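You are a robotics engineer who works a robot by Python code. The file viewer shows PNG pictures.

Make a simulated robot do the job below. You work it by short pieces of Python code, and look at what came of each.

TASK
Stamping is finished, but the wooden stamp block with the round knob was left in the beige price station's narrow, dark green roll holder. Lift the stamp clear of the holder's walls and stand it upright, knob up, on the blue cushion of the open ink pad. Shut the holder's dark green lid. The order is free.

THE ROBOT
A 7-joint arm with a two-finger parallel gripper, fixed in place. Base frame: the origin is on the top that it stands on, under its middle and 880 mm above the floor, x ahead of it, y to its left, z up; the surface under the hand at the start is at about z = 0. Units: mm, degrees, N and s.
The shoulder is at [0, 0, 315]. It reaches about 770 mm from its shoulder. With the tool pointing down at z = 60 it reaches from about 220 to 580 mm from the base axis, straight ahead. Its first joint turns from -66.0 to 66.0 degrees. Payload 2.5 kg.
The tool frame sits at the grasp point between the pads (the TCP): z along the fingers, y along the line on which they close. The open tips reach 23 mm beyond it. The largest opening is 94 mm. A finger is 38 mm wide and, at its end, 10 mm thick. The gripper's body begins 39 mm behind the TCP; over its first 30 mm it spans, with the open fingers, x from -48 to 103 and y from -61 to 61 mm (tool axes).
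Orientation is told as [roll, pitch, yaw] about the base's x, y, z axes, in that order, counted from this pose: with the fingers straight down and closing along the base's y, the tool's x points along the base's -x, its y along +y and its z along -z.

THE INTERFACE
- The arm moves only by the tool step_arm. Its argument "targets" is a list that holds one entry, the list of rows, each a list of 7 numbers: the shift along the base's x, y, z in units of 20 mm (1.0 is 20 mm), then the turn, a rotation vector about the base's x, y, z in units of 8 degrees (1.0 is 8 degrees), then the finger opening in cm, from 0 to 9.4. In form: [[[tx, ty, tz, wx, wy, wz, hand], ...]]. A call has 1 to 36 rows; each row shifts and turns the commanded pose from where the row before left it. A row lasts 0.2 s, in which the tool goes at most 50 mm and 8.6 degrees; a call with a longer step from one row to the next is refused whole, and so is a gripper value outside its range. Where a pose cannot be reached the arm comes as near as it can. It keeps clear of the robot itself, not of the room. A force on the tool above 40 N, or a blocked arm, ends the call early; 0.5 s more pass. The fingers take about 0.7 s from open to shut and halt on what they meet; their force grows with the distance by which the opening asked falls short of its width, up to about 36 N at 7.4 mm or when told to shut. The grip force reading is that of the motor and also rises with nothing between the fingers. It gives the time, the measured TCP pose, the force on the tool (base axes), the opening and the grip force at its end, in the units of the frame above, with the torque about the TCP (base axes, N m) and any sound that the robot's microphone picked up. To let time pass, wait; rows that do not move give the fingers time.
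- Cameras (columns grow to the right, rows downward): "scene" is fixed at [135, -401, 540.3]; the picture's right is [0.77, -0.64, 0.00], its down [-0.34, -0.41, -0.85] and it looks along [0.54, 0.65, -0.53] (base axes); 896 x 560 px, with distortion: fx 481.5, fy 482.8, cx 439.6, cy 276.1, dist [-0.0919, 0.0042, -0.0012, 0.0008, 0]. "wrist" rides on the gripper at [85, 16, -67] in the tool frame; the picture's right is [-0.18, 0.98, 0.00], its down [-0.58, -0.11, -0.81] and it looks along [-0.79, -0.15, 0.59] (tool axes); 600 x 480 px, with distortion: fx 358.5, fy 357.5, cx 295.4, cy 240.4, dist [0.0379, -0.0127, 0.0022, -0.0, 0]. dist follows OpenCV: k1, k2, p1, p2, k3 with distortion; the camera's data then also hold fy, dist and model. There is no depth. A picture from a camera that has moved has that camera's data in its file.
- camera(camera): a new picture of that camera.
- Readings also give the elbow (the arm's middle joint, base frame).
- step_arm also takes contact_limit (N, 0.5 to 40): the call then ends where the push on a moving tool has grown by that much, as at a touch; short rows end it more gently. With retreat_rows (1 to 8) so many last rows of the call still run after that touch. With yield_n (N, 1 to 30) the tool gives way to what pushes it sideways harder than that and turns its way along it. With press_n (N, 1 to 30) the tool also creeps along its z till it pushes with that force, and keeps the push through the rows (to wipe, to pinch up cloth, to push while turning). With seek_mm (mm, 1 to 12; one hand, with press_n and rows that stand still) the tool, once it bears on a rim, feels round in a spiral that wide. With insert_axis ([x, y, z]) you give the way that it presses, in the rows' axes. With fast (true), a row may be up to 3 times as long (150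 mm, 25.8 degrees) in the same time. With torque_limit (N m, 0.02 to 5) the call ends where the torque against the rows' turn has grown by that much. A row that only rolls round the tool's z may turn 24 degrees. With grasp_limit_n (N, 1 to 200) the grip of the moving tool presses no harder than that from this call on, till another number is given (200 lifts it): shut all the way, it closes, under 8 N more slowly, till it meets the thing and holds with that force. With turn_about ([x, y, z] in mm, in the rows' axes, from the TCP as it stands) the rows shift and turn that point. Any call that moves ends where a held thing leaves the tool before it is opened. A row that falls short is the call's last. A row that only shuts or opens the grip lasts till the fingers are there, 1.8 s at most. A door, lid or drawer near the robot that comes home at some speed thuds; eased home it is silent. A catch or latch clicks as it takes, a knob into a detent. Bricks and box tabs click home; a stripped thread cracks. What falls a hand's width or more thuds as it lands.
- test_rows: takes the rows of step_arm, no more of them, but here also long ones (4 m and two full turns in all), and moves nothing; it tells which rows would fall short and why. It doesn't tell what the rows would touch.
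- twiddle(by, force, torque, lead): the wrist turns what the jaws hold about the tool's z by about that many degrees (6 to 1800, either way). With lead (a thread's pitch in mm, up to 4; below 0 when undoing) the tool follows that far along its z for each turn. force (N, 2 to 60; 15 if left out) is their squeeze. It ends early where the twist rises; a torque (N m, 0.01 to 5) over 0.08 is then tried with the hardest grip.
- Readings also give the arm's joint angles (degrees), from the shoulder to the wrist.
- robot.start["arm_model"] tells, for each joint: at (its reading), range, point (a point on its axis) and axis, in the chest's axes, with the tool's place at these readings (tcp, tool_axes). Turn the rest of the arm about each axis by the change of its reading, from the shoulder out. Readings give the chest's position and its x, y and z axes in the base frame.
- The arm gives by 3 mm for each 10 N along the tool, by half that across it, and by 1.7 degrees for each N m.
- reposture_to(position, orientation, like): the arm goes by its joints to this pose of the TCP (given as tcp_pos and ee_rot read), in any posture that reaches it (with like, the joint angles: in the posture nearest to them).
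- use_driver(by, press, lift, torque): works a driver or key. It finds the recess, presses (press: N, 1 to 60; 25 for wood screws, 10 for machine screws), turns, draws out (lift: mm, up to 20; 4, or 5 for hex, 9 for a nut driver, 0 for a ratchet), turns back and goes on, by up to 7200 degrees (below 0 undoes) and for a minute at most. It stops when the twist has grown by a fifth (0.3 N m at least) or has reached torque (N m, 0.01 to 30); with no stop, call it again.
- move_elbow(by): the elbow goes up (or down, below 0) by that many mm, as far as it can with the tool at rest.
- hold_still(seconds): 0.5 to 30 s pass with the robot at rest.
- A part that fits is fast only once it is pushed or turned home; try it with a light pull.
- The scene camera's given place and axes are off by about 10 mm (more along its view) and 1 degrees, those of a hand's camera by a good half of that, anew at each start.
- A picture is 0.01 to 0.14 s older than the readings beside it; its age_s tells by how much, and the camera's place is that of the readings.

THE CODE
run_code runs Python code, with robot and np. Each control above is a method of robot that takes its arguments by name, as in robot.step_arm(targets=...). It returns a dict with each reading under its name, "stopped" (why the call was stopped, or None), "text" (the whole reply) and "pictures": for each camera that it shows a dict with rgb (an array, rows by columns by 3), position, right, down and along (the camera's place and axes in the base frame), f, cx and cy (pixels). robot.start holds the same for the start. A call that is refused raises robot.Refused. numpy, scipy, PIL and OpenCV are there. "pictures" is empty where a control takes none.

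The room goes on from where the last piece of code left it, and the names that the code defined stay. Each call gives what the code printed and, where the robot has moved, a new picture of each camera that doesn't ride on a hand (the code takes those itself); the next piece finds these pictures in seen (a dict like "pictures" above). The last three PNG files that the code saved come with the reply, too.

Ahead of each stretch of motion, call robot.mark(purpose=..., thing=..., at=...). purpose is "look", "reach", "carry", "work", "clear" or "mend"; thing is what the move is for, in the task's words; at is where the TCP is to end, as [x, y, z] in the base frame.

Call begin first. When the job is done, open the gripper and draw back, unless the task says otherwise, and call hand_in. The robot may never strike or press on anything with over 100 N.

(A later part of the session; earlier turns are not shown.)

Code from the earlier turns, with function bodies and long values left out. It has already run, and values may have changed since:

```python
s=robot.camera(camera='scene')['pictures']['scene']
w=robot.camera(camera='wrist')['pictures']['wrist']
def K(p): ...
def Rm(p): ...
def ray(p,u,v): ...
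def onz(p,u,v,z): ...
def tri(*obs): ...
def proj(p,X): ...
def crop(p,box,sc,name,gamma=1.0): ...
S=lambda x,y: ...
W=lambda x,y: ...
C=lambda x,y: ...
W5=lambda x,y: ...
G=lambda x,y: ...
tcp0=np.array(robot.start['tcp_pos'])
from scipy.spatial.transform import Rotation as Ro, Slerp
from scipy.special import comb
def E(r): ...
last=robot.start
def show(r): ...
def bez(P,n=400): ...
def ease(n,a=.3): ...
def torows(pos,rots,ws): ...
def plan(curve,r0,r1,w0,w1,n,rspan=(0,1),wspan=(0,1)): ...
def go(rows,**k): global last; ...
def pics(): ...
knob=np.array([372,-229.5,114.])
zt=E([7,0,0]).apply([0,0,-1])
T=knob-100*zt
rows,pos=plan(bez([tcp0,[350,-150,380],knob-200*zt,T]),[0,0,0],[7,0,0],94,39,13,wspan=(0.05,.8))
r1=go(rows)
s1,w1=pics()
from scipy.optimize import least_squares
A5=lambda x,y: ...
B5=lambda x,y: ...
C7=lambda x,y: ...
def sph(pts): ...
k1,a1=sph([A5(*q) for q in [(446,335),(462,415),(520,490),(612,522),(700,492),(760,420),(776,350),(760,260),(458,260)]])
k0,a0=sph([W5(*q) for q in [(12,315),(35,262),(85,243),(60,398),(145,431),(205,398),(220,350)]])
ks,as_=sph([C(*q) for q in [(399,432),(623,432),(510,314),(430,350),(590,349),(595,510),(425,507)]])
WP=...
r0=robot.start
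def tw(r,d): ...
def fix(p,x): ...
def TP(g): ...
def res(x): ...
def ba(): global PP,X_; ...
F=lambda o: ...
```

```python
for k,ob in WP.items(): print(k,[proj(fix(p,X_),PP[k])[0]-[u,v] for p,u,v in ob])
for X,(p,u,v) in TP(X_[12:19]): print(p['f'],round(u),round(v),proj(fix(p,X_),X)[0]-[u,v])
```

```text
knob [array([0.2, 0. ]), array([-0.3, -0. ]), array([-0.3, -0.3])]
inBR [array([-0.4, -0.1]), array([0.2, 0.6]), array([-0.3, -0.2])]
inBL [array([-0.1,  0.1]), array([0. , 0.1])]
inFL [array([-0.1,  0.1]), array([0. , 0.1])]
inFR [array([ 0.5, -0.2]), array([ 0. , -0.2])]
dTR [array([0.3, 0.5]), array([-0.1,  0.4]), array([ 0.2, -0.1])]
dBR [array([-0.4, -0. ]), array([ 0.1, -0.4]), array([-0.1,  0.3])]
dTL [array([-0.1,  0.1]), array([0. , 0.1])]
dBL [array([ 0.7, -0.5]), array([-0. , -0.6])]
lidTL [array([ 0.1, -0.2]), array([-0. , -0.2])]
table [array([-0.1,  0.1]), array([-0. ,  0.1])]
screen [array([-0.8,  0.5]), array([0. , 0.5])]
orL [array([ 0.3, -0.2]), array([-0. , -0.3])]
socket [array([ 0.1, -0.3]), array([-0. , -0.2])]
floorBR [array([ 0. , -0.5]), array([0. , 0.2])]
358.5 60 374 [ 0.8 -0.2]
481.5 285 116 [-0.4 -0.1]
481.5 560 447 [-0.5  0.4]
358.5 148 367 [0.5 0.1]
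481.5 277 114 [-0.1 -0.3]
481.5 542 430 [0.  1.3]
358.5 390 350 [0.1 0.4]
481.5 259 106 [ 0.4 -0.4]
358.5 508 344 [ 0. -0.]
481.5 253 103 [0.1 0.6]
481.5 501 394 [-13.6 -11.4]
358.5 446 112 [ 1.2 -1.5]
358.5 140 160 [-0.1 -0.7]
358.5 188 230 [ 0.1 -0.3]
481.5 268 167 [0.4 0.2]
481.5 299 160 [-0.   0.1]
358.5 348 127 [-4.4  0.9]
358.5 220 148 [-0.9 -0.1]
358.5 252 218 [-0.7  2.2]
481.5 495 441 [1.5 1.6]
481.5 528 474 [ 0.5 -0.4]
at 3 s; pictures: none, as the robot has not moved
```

```python
_TP=TP
def TP(g):
    o=_TP(g);o[10]=(tw(r1,[g[0],g[3],g[1]]),o[10][1]);return o
ba()
knob=PP['knob'].copy()
cur=np.array(last['tcp_pos'])
rows,pos=plan(bez([cur,knob-42*zt]),[7,0,0],[7,0,0],39,39,5)
r2=go(rows)
s2,w2=pics()
print('knob in hand axes',E(r2['ee_rot']).inv().apply(PP['knob']-r2['tcp_pos']), proj(fix(w2,X_),knob))
crop(w2,(100,0,500,320),3,'w0.png',.7)
crop(s2,(440,410,630,560),6,'s0.png',.7)
```

```text
[  2.9   4.3  -4.7   0.7  -0.    0.4   2.8  -0.3  -2.7   0.7  -0.3   0.1
 -25.6  47.4  39.   21.4 -18.4 -23.    0.5] 0.5524835294681807 2.9960807522897994
knob [ 371.  -229.6  112.2]
inBR [ 406.  -262.1  114.3]
inBL [ 407.5 -195.9  112.1]
inFL [ 336.8 -196.9  114.3]
inFR [ 337.  -262.6  112.9]
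dTR [ 385.4 -176.6  181.5]
dBR [ 384.8 -177.   146.7]
dTL [385.5 -58.3 180.7]
dBL [384.5 -58.3 147.6]
lidTL [ 444.2 -185.5  211.8]
table [612.9 364.3   1.5]
screen [415.6  75.7  48.8]
orL [ 320.7 -197.3  119.8]
socket [560.  132.1 253.6]
floorBR [ 404.7 -261.7   53.6]
{'stopped': None, 'time_s': 4.5, 'tcp_pos': [371.8, -234.0, 155.1], 'ee_rot': [7.0, -0.2, 0.1], 'ft_force': [0.3, 0.3, 0.3], 'moment': [-0.01, -0.04, 0.0], 'width': 38.9, 'grip_force': 0.1, 'joint angles': [25.9, 42.8, -11.9, 93.5, 18.4, 50.0, -47.6]}
  > joints allow a turn about the tool's z of: [250.0, -160.0]
knob in hand axes [ -0.9  -0.9 -43.1] [[291.4 141.6]]
at 5 s; pictures: scene, w0.png, s0.png
```

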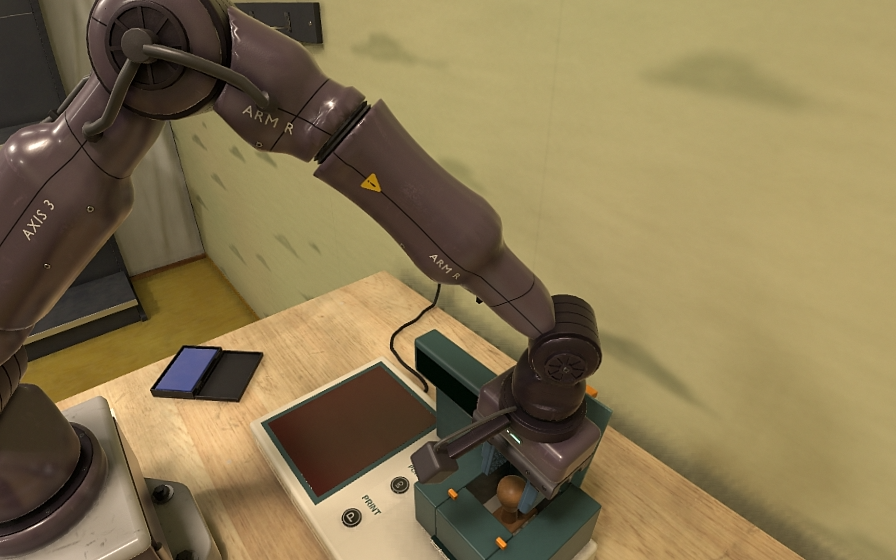

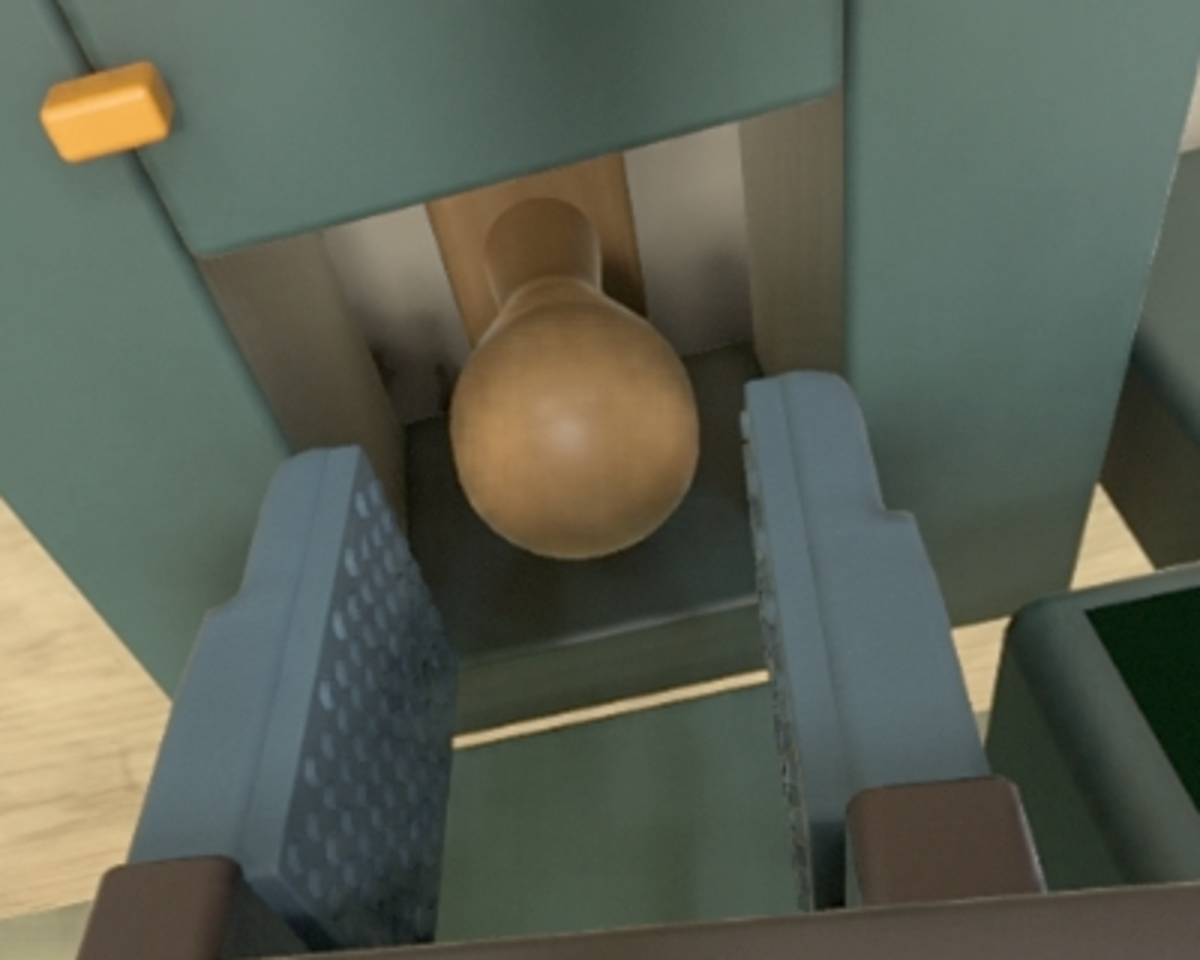

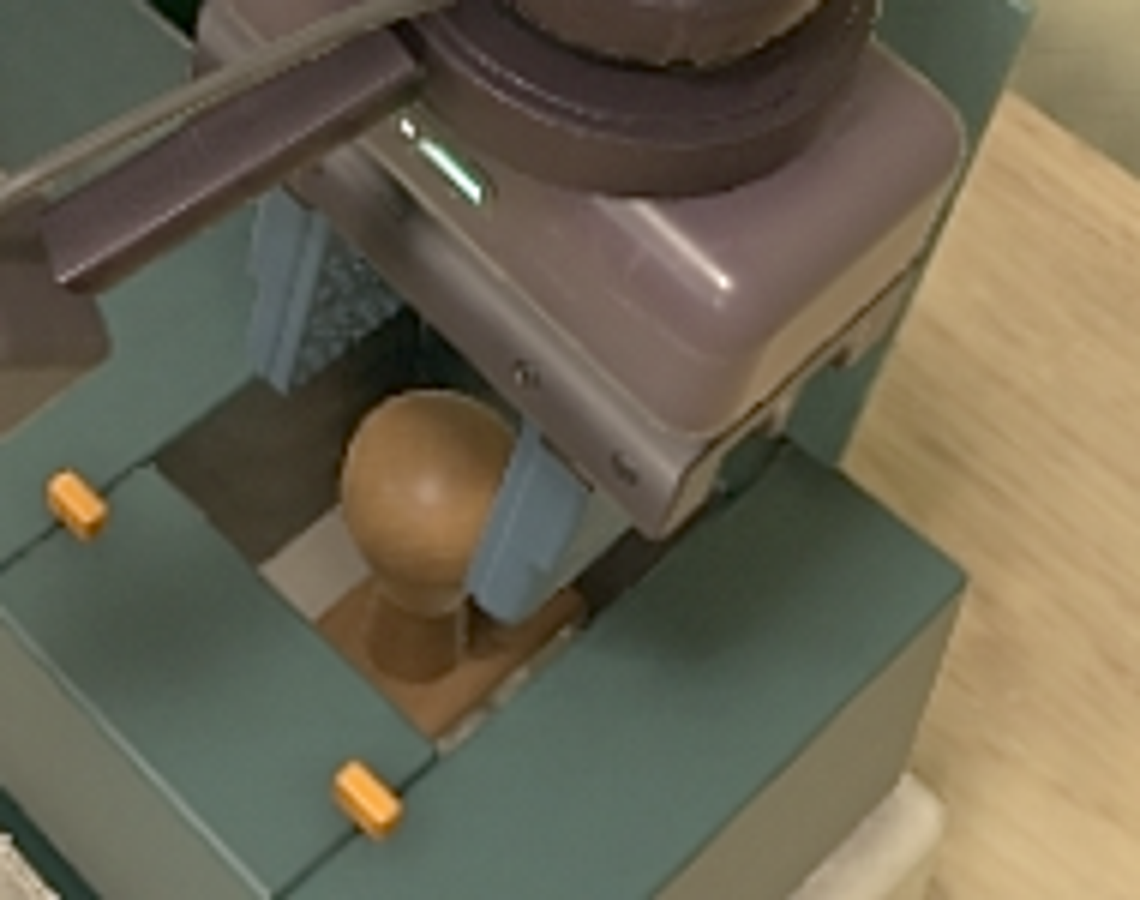

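```python
cur=np.array(last['tcp_pos'])
rows,pos=plan(bez([cur,knob-12.5*zt]),[7,0,0],[7,0,0],39,39,7)
r3=go(rows,contact_limit=4)
if not r3['stopped']:
    r3=go([[0,0,0,0,0,0,0]],grasp_limit_n=25)
s3,w3=pics()
print('knob in hand axes',E(r3['ee_rot']).inv().apply(PP['knob']-r3['tcp_pos']), proj(fix(w3,X_),knob))
crop(w3,(0,0,600,480),2,'w0.png',.7)
crop(s3,(440,410,630,560),6,'s0.png',.7)
sf=fix(s,X_)
for z in (8,12,16):
    Q=np.array([onz(sf,130+x/7-.5,320+y/7-.5,z) for x,y in [(368,178),(640,190),(440,505),(142,490)]]);print(z,Q,Q.mean(0))
print('bottom',[onz(sf,130+x/7-.5,320+y/7-.5,0) for x,y in [(160,535),(450,552),(765,575)]])
```

```text
{'stopped': None, 'time_s': 6.5, 'tcp_pos': [371.6, -231.2, 124.5], 'ee_rot': [7.0, -0.2, 0.1], 'ft_force': [0.1, 0.2, -0.5], 'moment': [-0.01, 0.01, 0.04], 'width': 38.9, 'grip_force': 0.2, 'joint angles': [26.5, 46.3, -10.8, 93.7, 19.3, 46.1, -48.4]}
  > joints allow a turn about the tool's z of: [250.0, -160.0]
{'stopped': None, 'time_s': 7.0, 'tcp_pos': [371.6, -231.2, 124.4], 'ee_rot': [7.0, -0.2, 0.1], 'ft_force': [-0.9, -0.4, -0.2], 'moment': [-0.03, -0.02, -0.01], 'width': 30.0, 'grip_force': 17.7, 'joint angles': [26.5, 46.3, -10.8, 93.7, 19.3, 46.1, -48.4]}
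  > mean force: [-0.15, 0.25, 0.22]
  > joints allow a turn about the tool's z of: [250.0, -160.0]
knob in hand axes [ -0.6   0.1 -12.3] [[294.6 204.6]]
8 [[189.1 377.7   8. ]
 [243.4 328.2   8. ]
 [169.8 246.6   8. ]
 [115.2 294.9   8. ]] [179.4 311.8   8. ]
12 [[188.7 371.8  12. ]
 [242.5 322.6  12. ]
 [169.5 241.7  12. ]
 [115.4 289.6  12. ]] [179.  306.4  12. ]
16 [[188.3 365.9  16. ]
 [241.7 317.1  16. ]
 [169.2 236.8  16. ]
 [115.5 284.3  16. ]] [178.7 301.   16. ]
bottom [array([115. , 287.3,   0. ]), array([167.7, 239.9,   0. ]), array([222.2, 188.3,   0. ])]
at 7 s; pictures: scene, w0.png, s0.png
```

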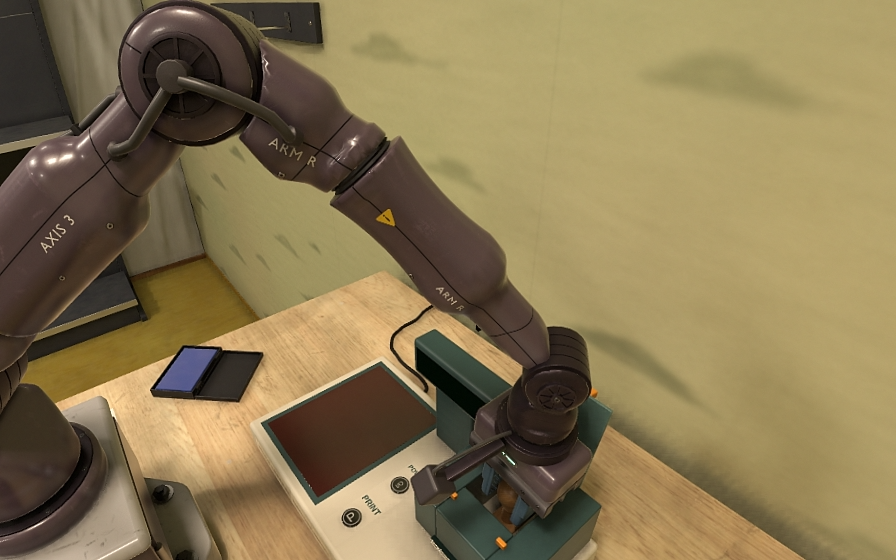

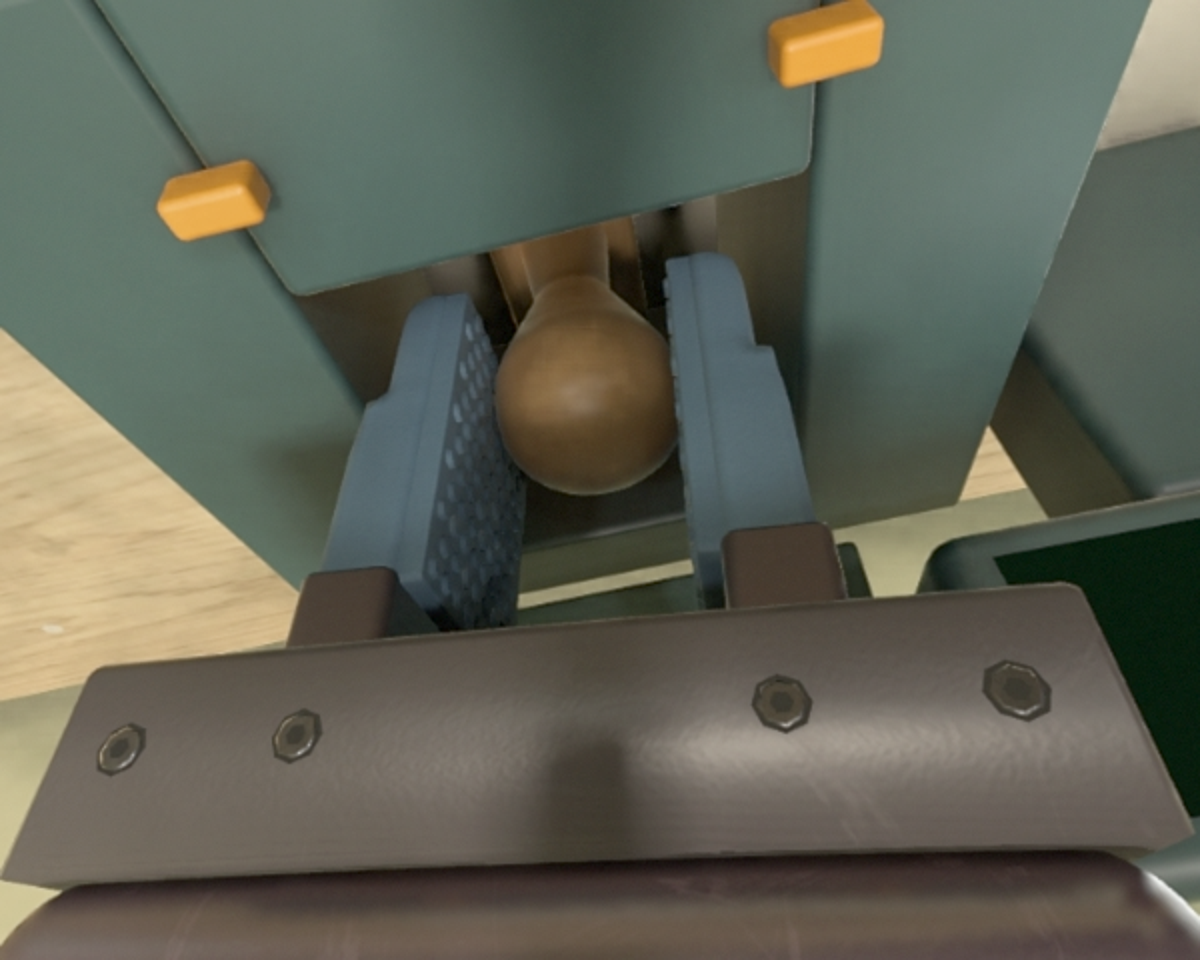

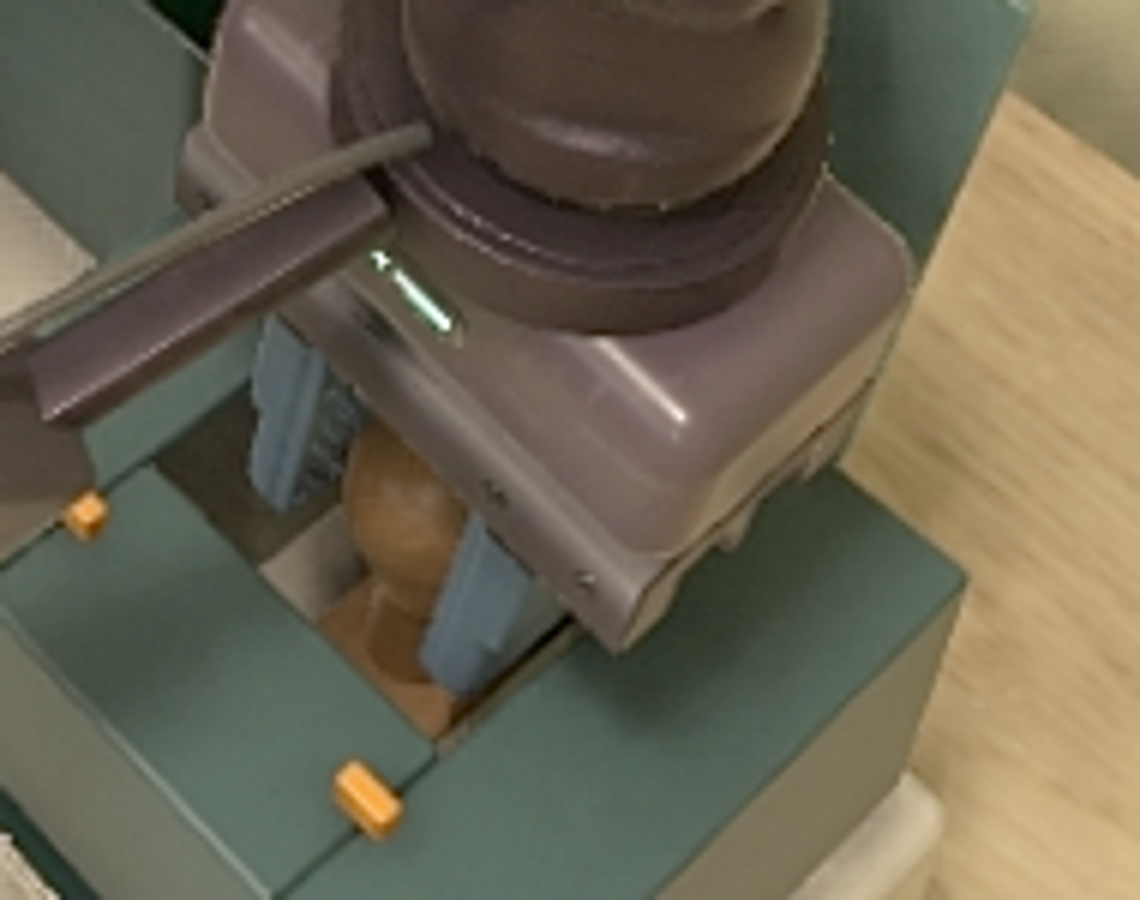

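```python
W3=lambda x,y:(w2,100+x/3-.5,y/3-.5)
print('neck base centre',tri(F(C(484,612)),F(A5(563,130)),F(W3(542,250))))
for z in (64,68,72):print(z,onz(*F(C(690,560)),z),onz(*F(C(620,498)),z),onz(*F(C(510,715)),z),onz(*F(C(366,582)),z))
cur=np.array(last['tcp_pos'])
up=cur+[0,0,80]
padc=np.array([178.8,303.7,0])
T=padc+[1.1,-1,135]
curve=np.vstack([bez([cur,up]),bez([up,up+[0,0,75],[270,-225,280],[340,30,260],[290,200,240],T+[0,0,75],T])[1:]])
def plan2(curve,v,r0,r1,w0,w1,rspan,wspan=(0,1)):
    # v(s,L): step per row (mm) at arc length s
    L=np.r_[0,np.cumsum(np.linalg.norm(np.diff(curve,axis=0),axis=1))]
    ss=np.linspace(0,L[-1],2000);tt=np.r_[0,np.cumsum(np.diff(ss)/v((ss[1:]+ss[:-1])/2,L[-1]))]
    n=int(np.ceil(tt[-1]));u=np.interp(np.linspace(0,tt[-1],n+1),tt,ss)/L[-1]
    pos=np.array([np.interp(u*L[-1],L,curve[:,k]) for k in range(3)]).T
    def f(sp):
        a=((u-sp[0])/(sp[1]-sp[0])).clip(0,1);return (a*a*(3-2*a)).clip(0,1)
    rots=Slerp([0,1],Ro.concatenate([E(r0),E(r1)]))(f(rspan))
    return torows(pos,rots,w0+(w1-w0)*f(wspan)),pos
rows,pos=plan2(curve,lambda s_,L:np.minimum.reduce([np.interp(s_,[0,15,80,200],[5,13,20,42]),np.sqrt(2*7*(L-s_))+1]),[7,0,0],[7,0,48],0,0,(.2,.95))
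print(len(rows));print(pos)
print(robot.test_rows(targets=[rows])['text'])
```

```text
neck base centre (array([ 371.1, -229.7,   66.1]), [0.4, 1.1, 1.1])
64 [ 402.2 -243.9   64. ] [ 402.1 -229.7   64. ] [ 362.9 -243.4   64. ] [ 362.1 -214.1   64. ]
68 [ 399.9 -245.3   68. ] [ 399.9 -231.2   68. ] [ 361.  -244.8   68. ] [ 360.1 -215.8   68. ]
72 [ 397.7 -246.7   72. ] [ 397.6 -232.7   72. ] [ 359.  -246.2   72. ] [ 358.2 -217.4   72. ]
25
[[ 371.6 -231.2  124.4]
 [ 371.6 -231.2  131. ]
 [ 371.6 -231.2  142.1]
 [ 371.6 -231.2  156. ]
 [ 371.6 -231.2  171.6]
 [ 371.6 -231.2  189. ]
 [ 371.5 -231.2  208.3]
 [ 366.1 -229.4  230.1]
 [ 352.4 -217.5  249.6]
 [ 338.  -190.4  260.1]
 [ 326.8 -153.2  263.9]
 [ 318.3 -112.2  263.9]
 [ 311.4  -70.9  261.8]
 [ 304.8  -29.7  258.5]
 [ 297.8   11.3  254.3]
 [ 290.    52.2  249.2]
 [ 280.7   92.6  243.2]
 [ 269.8  132.3  236.1]
 [ 256.7  171.2  227.7]
 [ 241.2  208.7  217.3]
 [ 223.2  243.7  204.1]
 [ 205.8  271.1  188.8]
 [ 191.8  289.6  171.9]
 [ 183.2  299.3  154.8]
 [ 180.2  302.4  141.3]
 [ 179.9  302.7  135. ]]
every row is in reach
at 7 s; pictures: scene
```

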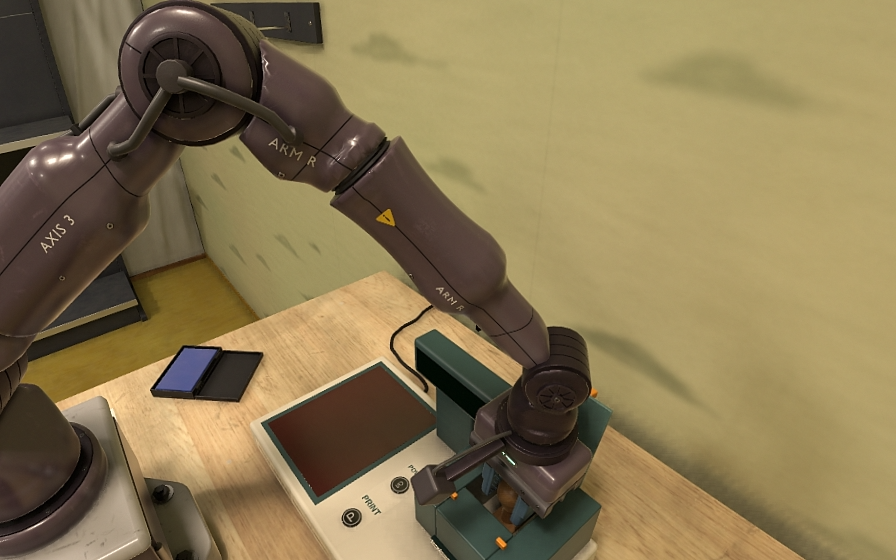

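```python
robot.mark(purpose='carry',thing='wooden stamp block to the blue cushion of the ink pad',at=[179.9,302.7,86.0])
r4=go(rows)
s4,w4=pics()
crop(w4,(0,0,600,480),2,'w0.png',.7)
crop(s4,(120,240,300,420),6,'s0.png',.7)
```

```text
{'stopped': None, 'time_s': 12.4, 'tcp_pos': [179.6, 301.2, 135.3], 'ee_rot': [6.9, 0.0, 47.7], 'ft_force': [0.1, 0.5, -1.0], 'moment': [0.04, 0.0, -0.03], 'width': 29.9, 'grip_force': 21.4, 'joint angles': [-44.0, 32.6, 13.8, 119.8, -1.2, 27.6, 9.0]}
  > joints allow a turn about the tool's z of: [180.0, -230.0]
at 12 s; pictures: scene, w0.png, s0.png
```

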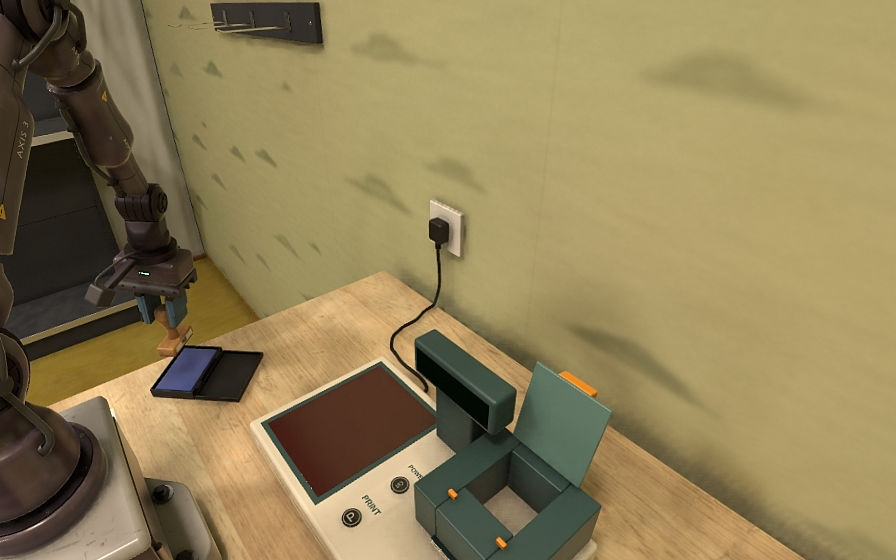

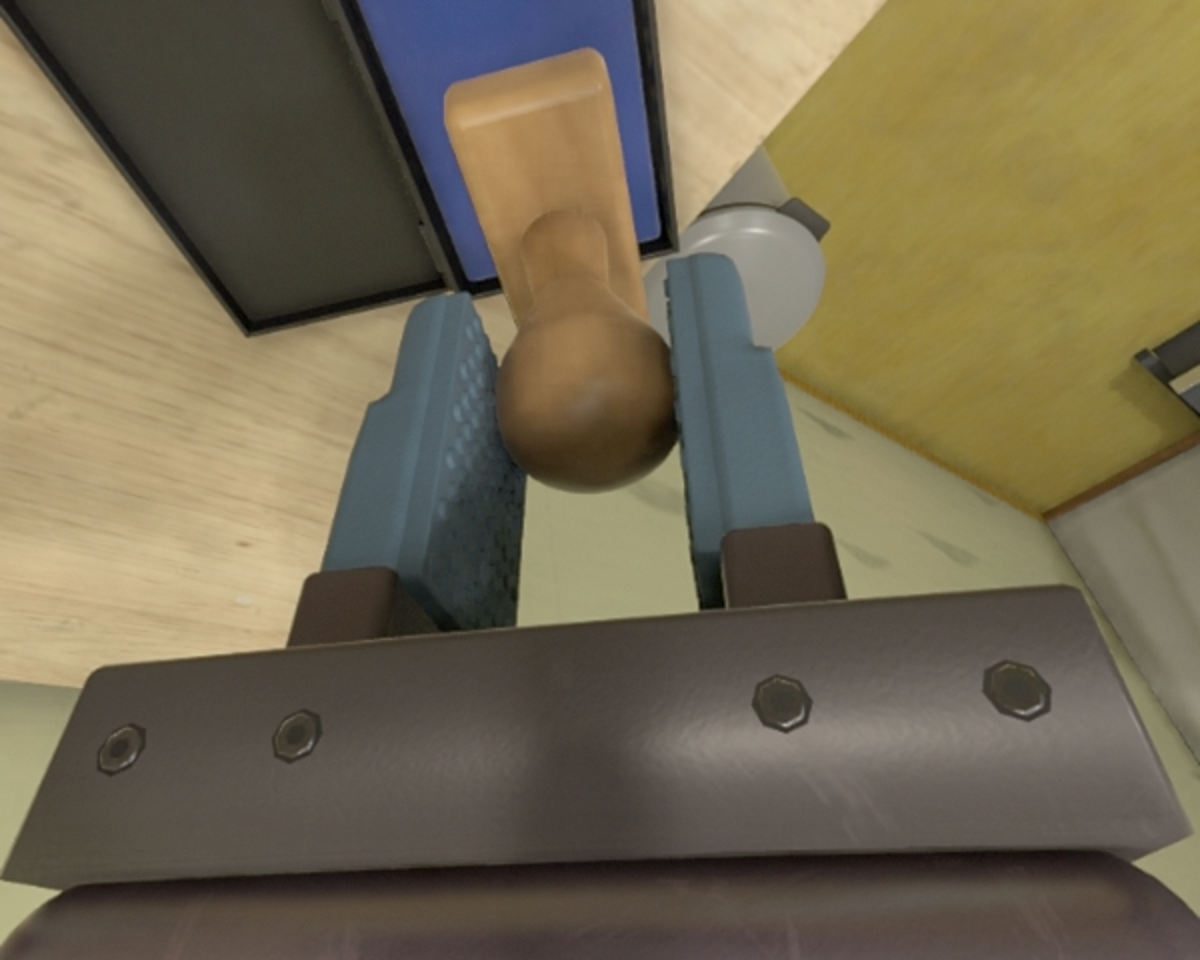

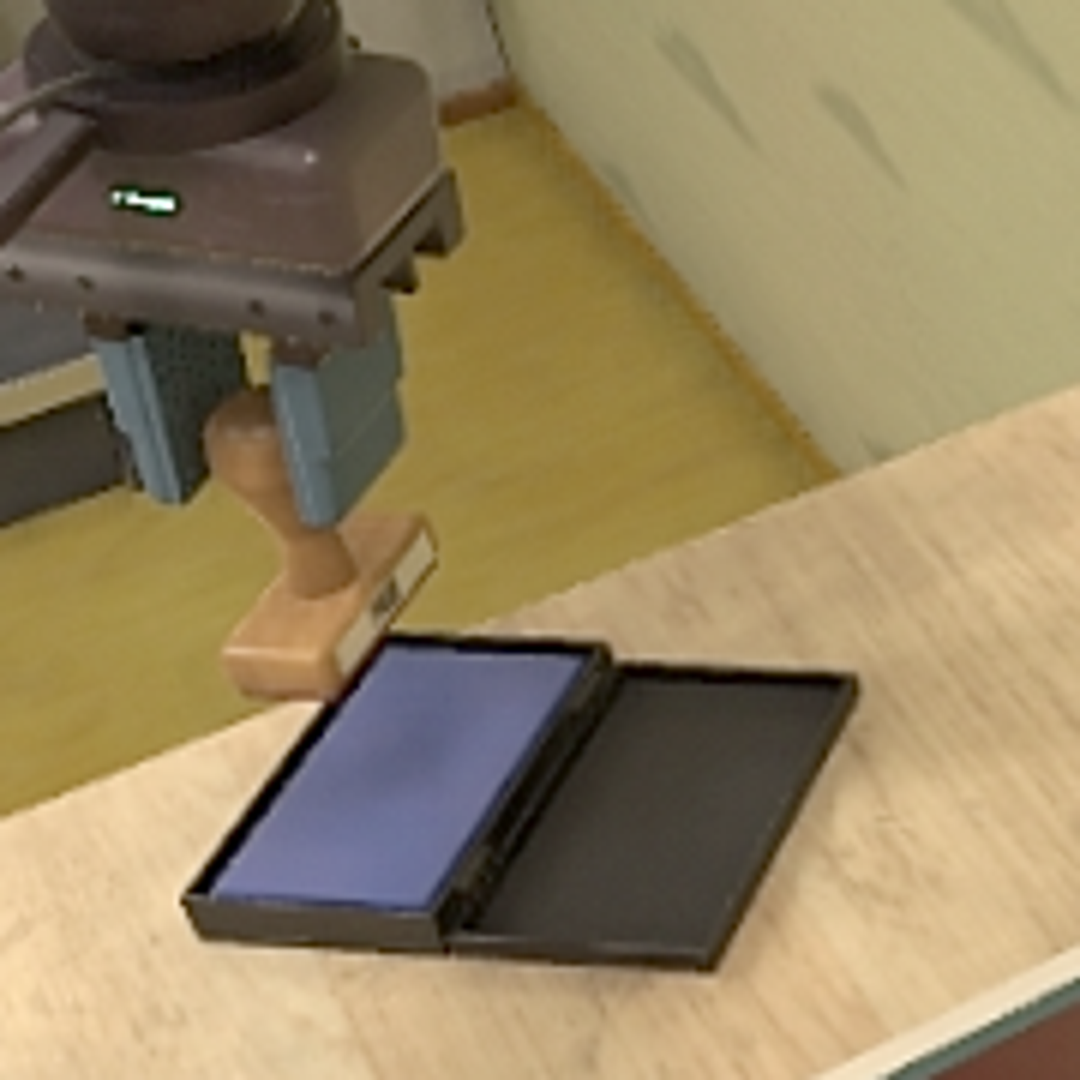

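```python
W4=lambda x,y:(w4,x/2-.5,y/2-.5)
S4=lambda x,y:(s4,120+x/6-.5,240+y/6-.5)
print('cush FL',tri(F(W4(662,236)),F(S4(390,648))))
print('cush FR',tri(F(W4(469,282)),F(S4(588,658))))
print('rim FL',tri(F(W4(679,250)),F(S4(381,632))))
print('lid corner',tri(F(W4(246,337)),F(S4(859,676))))
print('block top near L',tri(F(W4(608,88)),F(S4(222,650))))
print('block top near R',tri(F(W4(450,126)),F(S4(328,657))))
print('block bot near L',tri(F(W4(600,45)),F(S4(240,695))))
print('block bot near R',tri(F(W4(444,86)),F(S4(338,701))))
kn=tw(r4,[-.6,.1,-12.3]);print(kn)
for z in (9,12):
    print(z,E([0,0,-48]).apply(np.array([onz(*F(W4(*q)),z)-kn for q in [(662,236),(469,282),(631,0),(357,0)]])))
```

```text
cush FL (array([188.5, 353.9,  16.4]), [1.4, 1.4])
cush FR (array([233.7, 313.4,  15.5]), [1.2, 1.2])
rim FL (array([188.4, 360.3,  18.4]), [1.2, 1.2])
lid corner (array([294.9, 265.2,   8.6]), [0.8, 0.8])
block top near L (array([147.1, 290.6,  79.2]), [0.3, 0.3])
block top near R (array([168.5, 272.4,  77.2]), [0.8, 0.8])
block bot near L (array([146.5, 290.6,  64.2]), [0.8, 0.8])
block bot near R (array([167.3, 270.7,  65. ]), [0.3, 0.3])
[178.  301.8 123.1]
9 [[  49.3   28.3 -114.1]
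 [  49.   -34.5 -114.1]
 [ -16.2   28.4 -114.1]
 [ -30.8  -33.8 -114.1]]
12 [[  47.2   28.  -111.1]
 [  46.9  -33.8 -111.1]
 [ -17.3   28.1 -111.1]
 [ -31.7  -33.2 -111.1]]
at 12 s; pictures: none, as the robot has not moved
```

```python
dz=[5,5,5,5,5,5,4,4,3,2.5,2,2,2,2,2,2]
dy=[-1,-1,-1,-.8,-.6,-.4]+[0]*10
r5=go([[0,b/20,-a/20,0,0,0,0] for a,b in zip(dz,dy)],contact_limit=2.5)
s5,w5=pics()
crop(w5,(0,0,600,480),2,'w0.png',.7)
crop(s5,(120,240,300,420),6,'s0.png',.7)
crop(s5,(500,345,630,505),7,'s1.png',.7)
```

```text
{'stopped': "stopped in row 13: the force on the tool changed by as much as was asked; the commanded pose now lies on the row's line, as far along as the tool got", 'time_s': 15.5, 'tcp_pos': [180.1, 297.5, 88.3], 'ee_rot': [6.9, 0.0, 47.7], 'ft_force': [0.3, 0.0, 0.0], 'moment': [0.02, 0.0, 0.0], 'width': 29.9, 'grip_force': 21.0, 'joint angles': [-44.9, 40.2, 12.1, 119.8, -2.6, 20.0, 8.8]}
  > joints allow a turn about the tool's z of: [190.0, -240.0]
  > stopped in row 13: the force on the tool changed by as much as was asked; the commanded pose now lies on the row's line, as far along as the tool got
at 16 s; pictures: scene, w0.png, s0.png, s1.png
```

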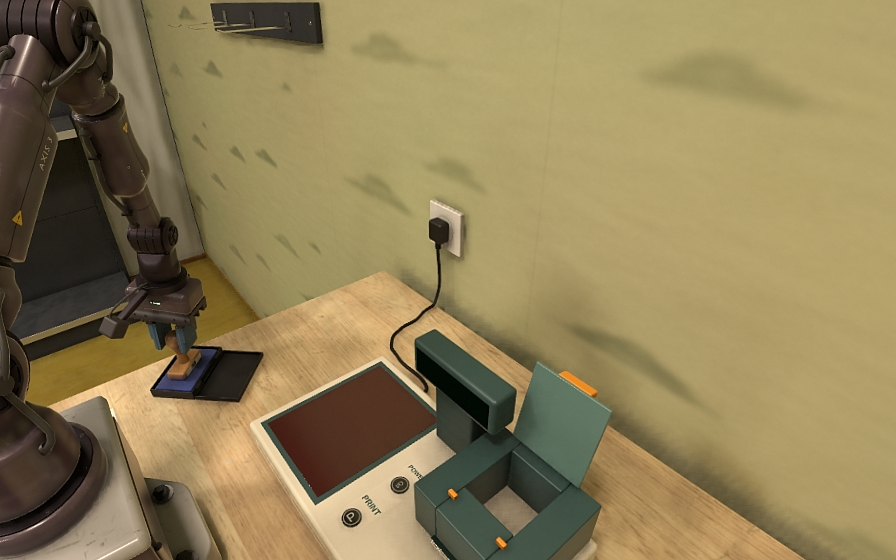

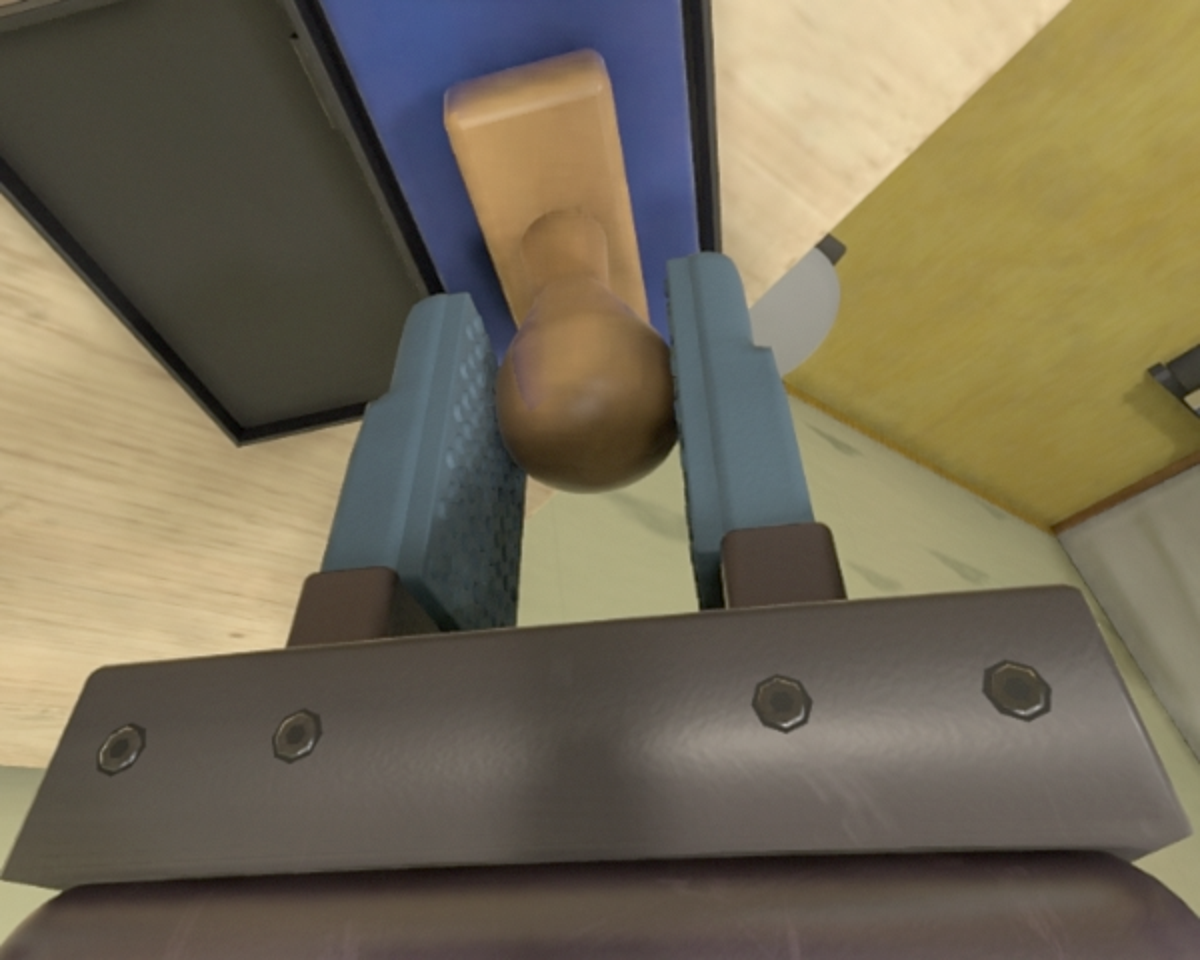

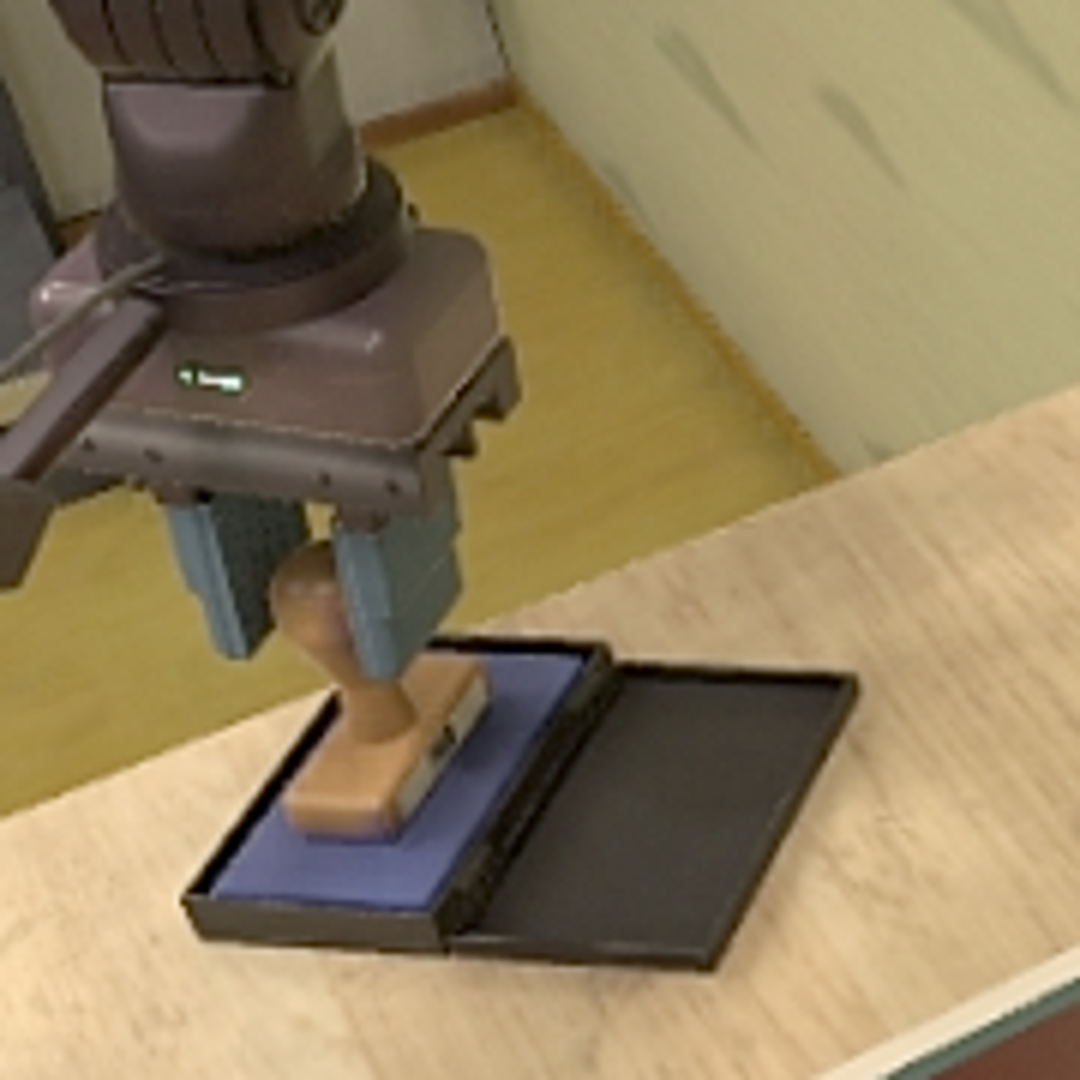

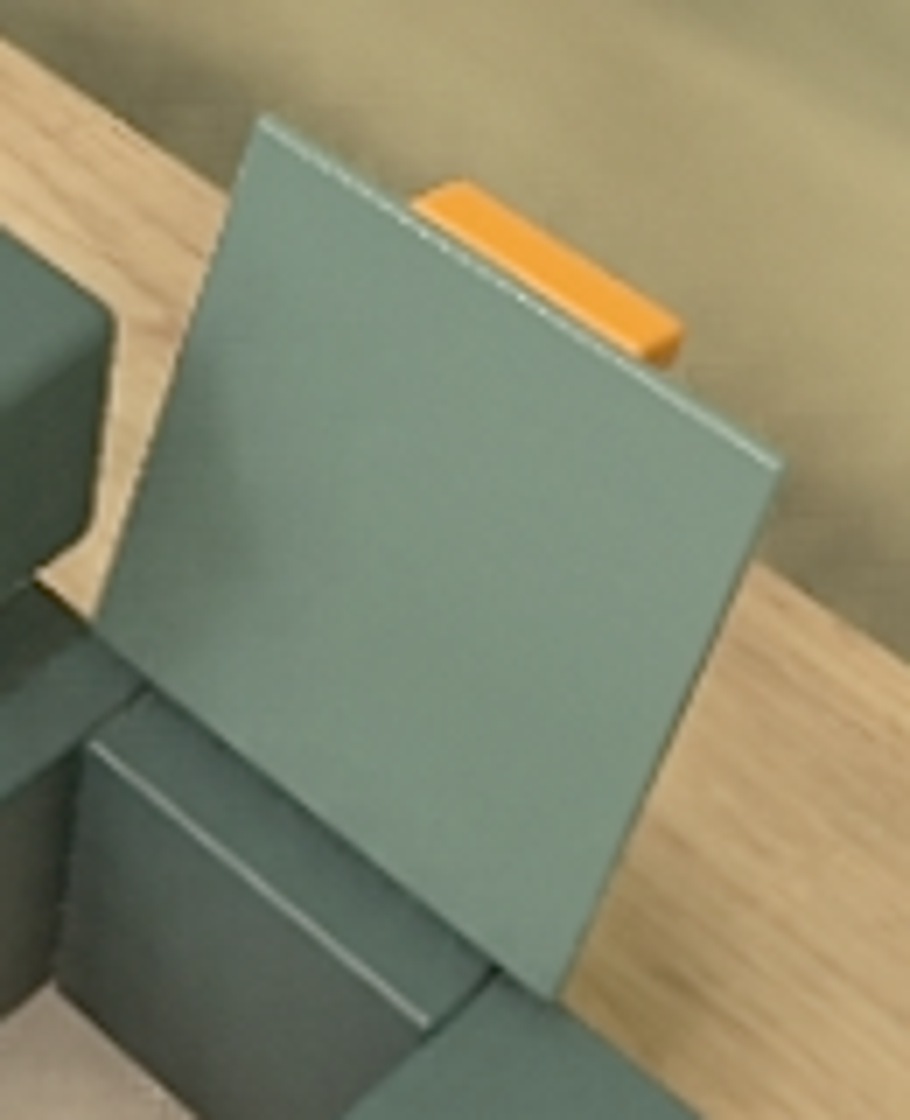

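```python
L7=lambda x,y:(s5,500+x/7-.5,345+y/7-.5)
def ony(p,u,v,y):
    o,d=ray(p,u,v); return o+d*(y-o[1])/d[1]
print('bottom R',tri(F(L7(552,1003)),F(A5(326,868)),F(W5(88,606))))
print('top L',tri(F(L7(258,120)),F(W5(390,933))))
print('top R',ony(*F(L7(780,470)),-274), ony(*F(L7(786,463)),-274))
print('bottom L',ony(*F(L7(92,630)),-185))
print('tab outer top L',tri(F(L7(462,178)),F(W5(330,988))))
print('tab outer top R',tri(F(L7(686,328)),F(W5(155,1011))))
print('tab inner top L',tri(F(L7(410,203)),F(W5(283,955))))
print('tab inner top R',tri(F(L7(640,357)),F(W5(107,981))))
print('tab outer bottom L',ony(*F(W5(335,958)),-210))
print('lid bottom edge w2',[ony(*F(W3(610,716)),y) for y in (-225,-229)],[onz(*F(W3(610,716)),z) for z in (118,120,122)])
print('holder back edge',onz(*F(W3(610,703)),114))
Wg=lambda x,y:(w3,x/2-.5,y/2-.5)
print('lug R',tri(F(Wg(213,200)),F(W3(106,112)),F(C(428,792))))
print('lug L',tri(F(Wg(826,43)),F(C(90,447))))
print('lug R top',[onz(*F(Wg(*q)),121) for q in [(158,207),(182,241),(262,222),(243,187)]])
crop(w,(0,160,110,220),10,'a.png',.7)
```

```text
bottom R (array([ 417.4, -274. ,  121.6]), [0.3, 0.6, 0.4])
top L (array([ 443.5, -185.2,  211.9]), [0.8, 0.8])
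top R [ 443.  -274.   210.8] [ 444.2 -274.   211.2]
bottom L [ 418.5 -185.   119.8]
tab outer top L (array([ 458.3, -210.7,  208.7]), [0.2, 0.2])
tab outer top R (array([ 457.7, -249.7,  208.7]), [0.3, 0.3])
tab inner top L (array([ 446.4, -210.5,  211.1]), [0.2, 0.2])
tab inner top R (array([ 446.6, -249.7,  210.7]), [0.3, 0.3])
tab outer bottom L [ 455.8 -210.   203.1]
lid bottom edge w2 [array([ 275.9, -225. ,  233.4]), array([ 333.8, -229. ,  188.1])] [array([ 423.4, -235.2,  118. ]), array([ 420.8, -235. ,  120. ]), array([ 418.2, -234.8,  122. ])]
holder back edge [ 425.  -234.9  114. ]
lug R (array([ 321.6, -262.7,  117.6]), [0.8, 1.1, 0.3])
lug L (array([ 321.7, -195.7,  116.3]), [0.3, 0.3])
lug R top [array([ 318.7, -265.8,  121. ]), array([ 322.7, -266. ,  121. ]), array([ 322.7, -257. ,  121. ]), array([ 318.7, -256.7,  121. ])]
at 16 s; pictures: a.png
```

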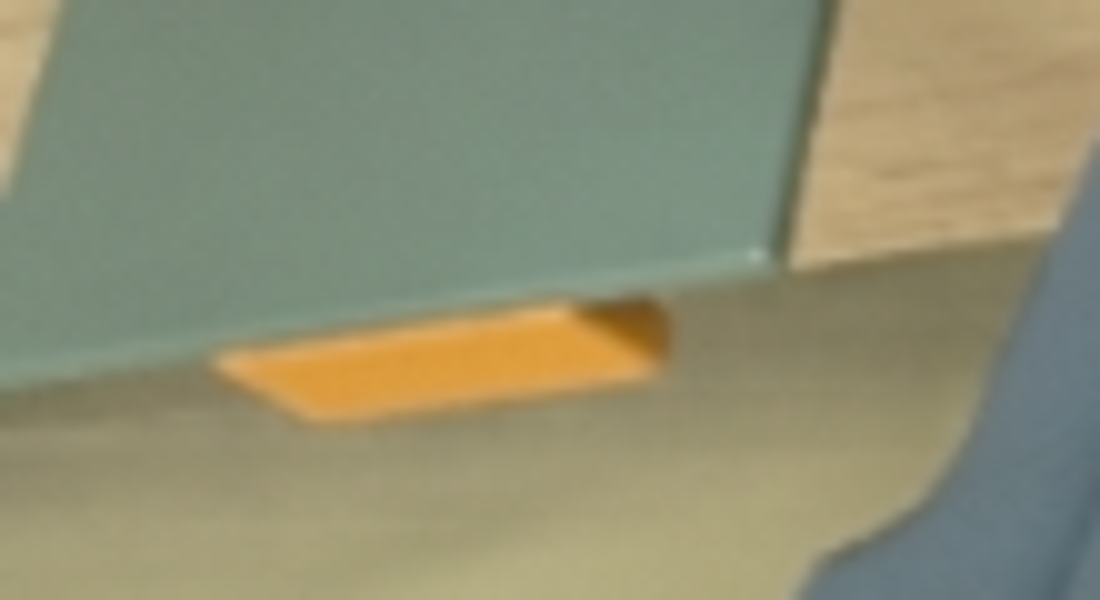

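```python
cur=np.array(last['tcp_pos'])
up=cur+[4,-4,48]
robot.mark(purpose='clear',thing='wooden stamp block',at=list(map(float,up)))
rows,pos=plan(bez([cur,up]),[7,0,48],[7,0,48],56,56,4)
r6=go([[0,0,0,0,0,0,5.6]]+rows)
s6,w6=pics()
crop(w6,(0,0,600,480),2,'a.png',.7)
if not r6['stopped']:
    cur=np.array(last['tcp_pos']);T=np.array([473,-230,256.])
    rows,pos=plan2(bez([cur,cur+[20,-20,110],[430,60,310],T+[2,25,60],T]),lambda s_,L:np.minimum.reduce([np.sqrt(2*12*s_)+4,0*s_+46,np.sqrt(2*9*(L-s_))+1]),[7,0,48],[0,0,0],56,56,(0.02,.85))
    print(pos);t=robot.test_rows(targets=[rows])['text'];print(t)
    if 'every row' in t:
        robot.mark(purpose='reach',thing="the holder's dark green lid",at=[467.4,-230,224.2])
        r7=go(rows)
        s7,w7=pics()
        crop(w7,(0,0,600,480),2,'w0.png',.7)
        crop(s7,(490,280,680,510),5,'s0.png',.7)
```

```text
{'stopped': None, 'time_s': 17.1, 'tcp_pos': [183.5, 293.1, 136.3], 'ee_rot': [6.9, 0.1, 48.2], 'ft_force': [0.1, 0.1, -0.5], 'moment': [0.01, 0.02, 0.01], 'width': 55.6, 'grip_force': 0.1, 'joint angles': [-42.0, 31.7, 14.4, 121.0, -1.4, 27.4, 7.3]}
  > joints allow a turn about the tool's z of: [190.0, -230.0]
[[ 183.5  293.1  136.3]
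 [ 187.2  289.4  149.9]
 [ 199.3  277.3  173.1]
 [ 221.5  253.6  198.9]
 [ 247.4  223.8  220.4]
 [ 273.5  191.5  237.5]
 [ 299.1  157.3  251.6]
 [ 323.9  121.6  263.3]
 [ 347.6   84.6  273. ]
 [ 370.2   46.5  280.8]
 [ 391.4    7.3  286.8]
 [ 411.2  -32.9  291. ]
 [ 429.2  -74.1  293.2]
 [ 445.3 -116.1  292.8]
 [ 458.5 -156.9  289.1]
 [ 467.1 -189.8  282.3]
 [ 471.6 -213.3  272.7]
 [ 473.  -226.3  262.2]
 [ 473.  -230.   256. ]]
every row is in reach
{'stopped': None, 'time_s': 21.2, 'tcp_pos': [472.7, -229.5, 257.2], 'ee_rot': [0.2, -0.3, 0.1], 'ft_force': [0.1, 0.1, 0.1], 'moment': [0.0, -0.02, -0.01], 'width': 55.6, 'grip_force': 0.0, 'joint angles': [21.4, 46.1, -8.5, 63.9, 6.7, 70.3, -29.6]}
  > joints allow a turn about the tool's z of: [220.0, -160.0]
at 21 s; pictures: scene, a.png, w0.png, s0.png
```

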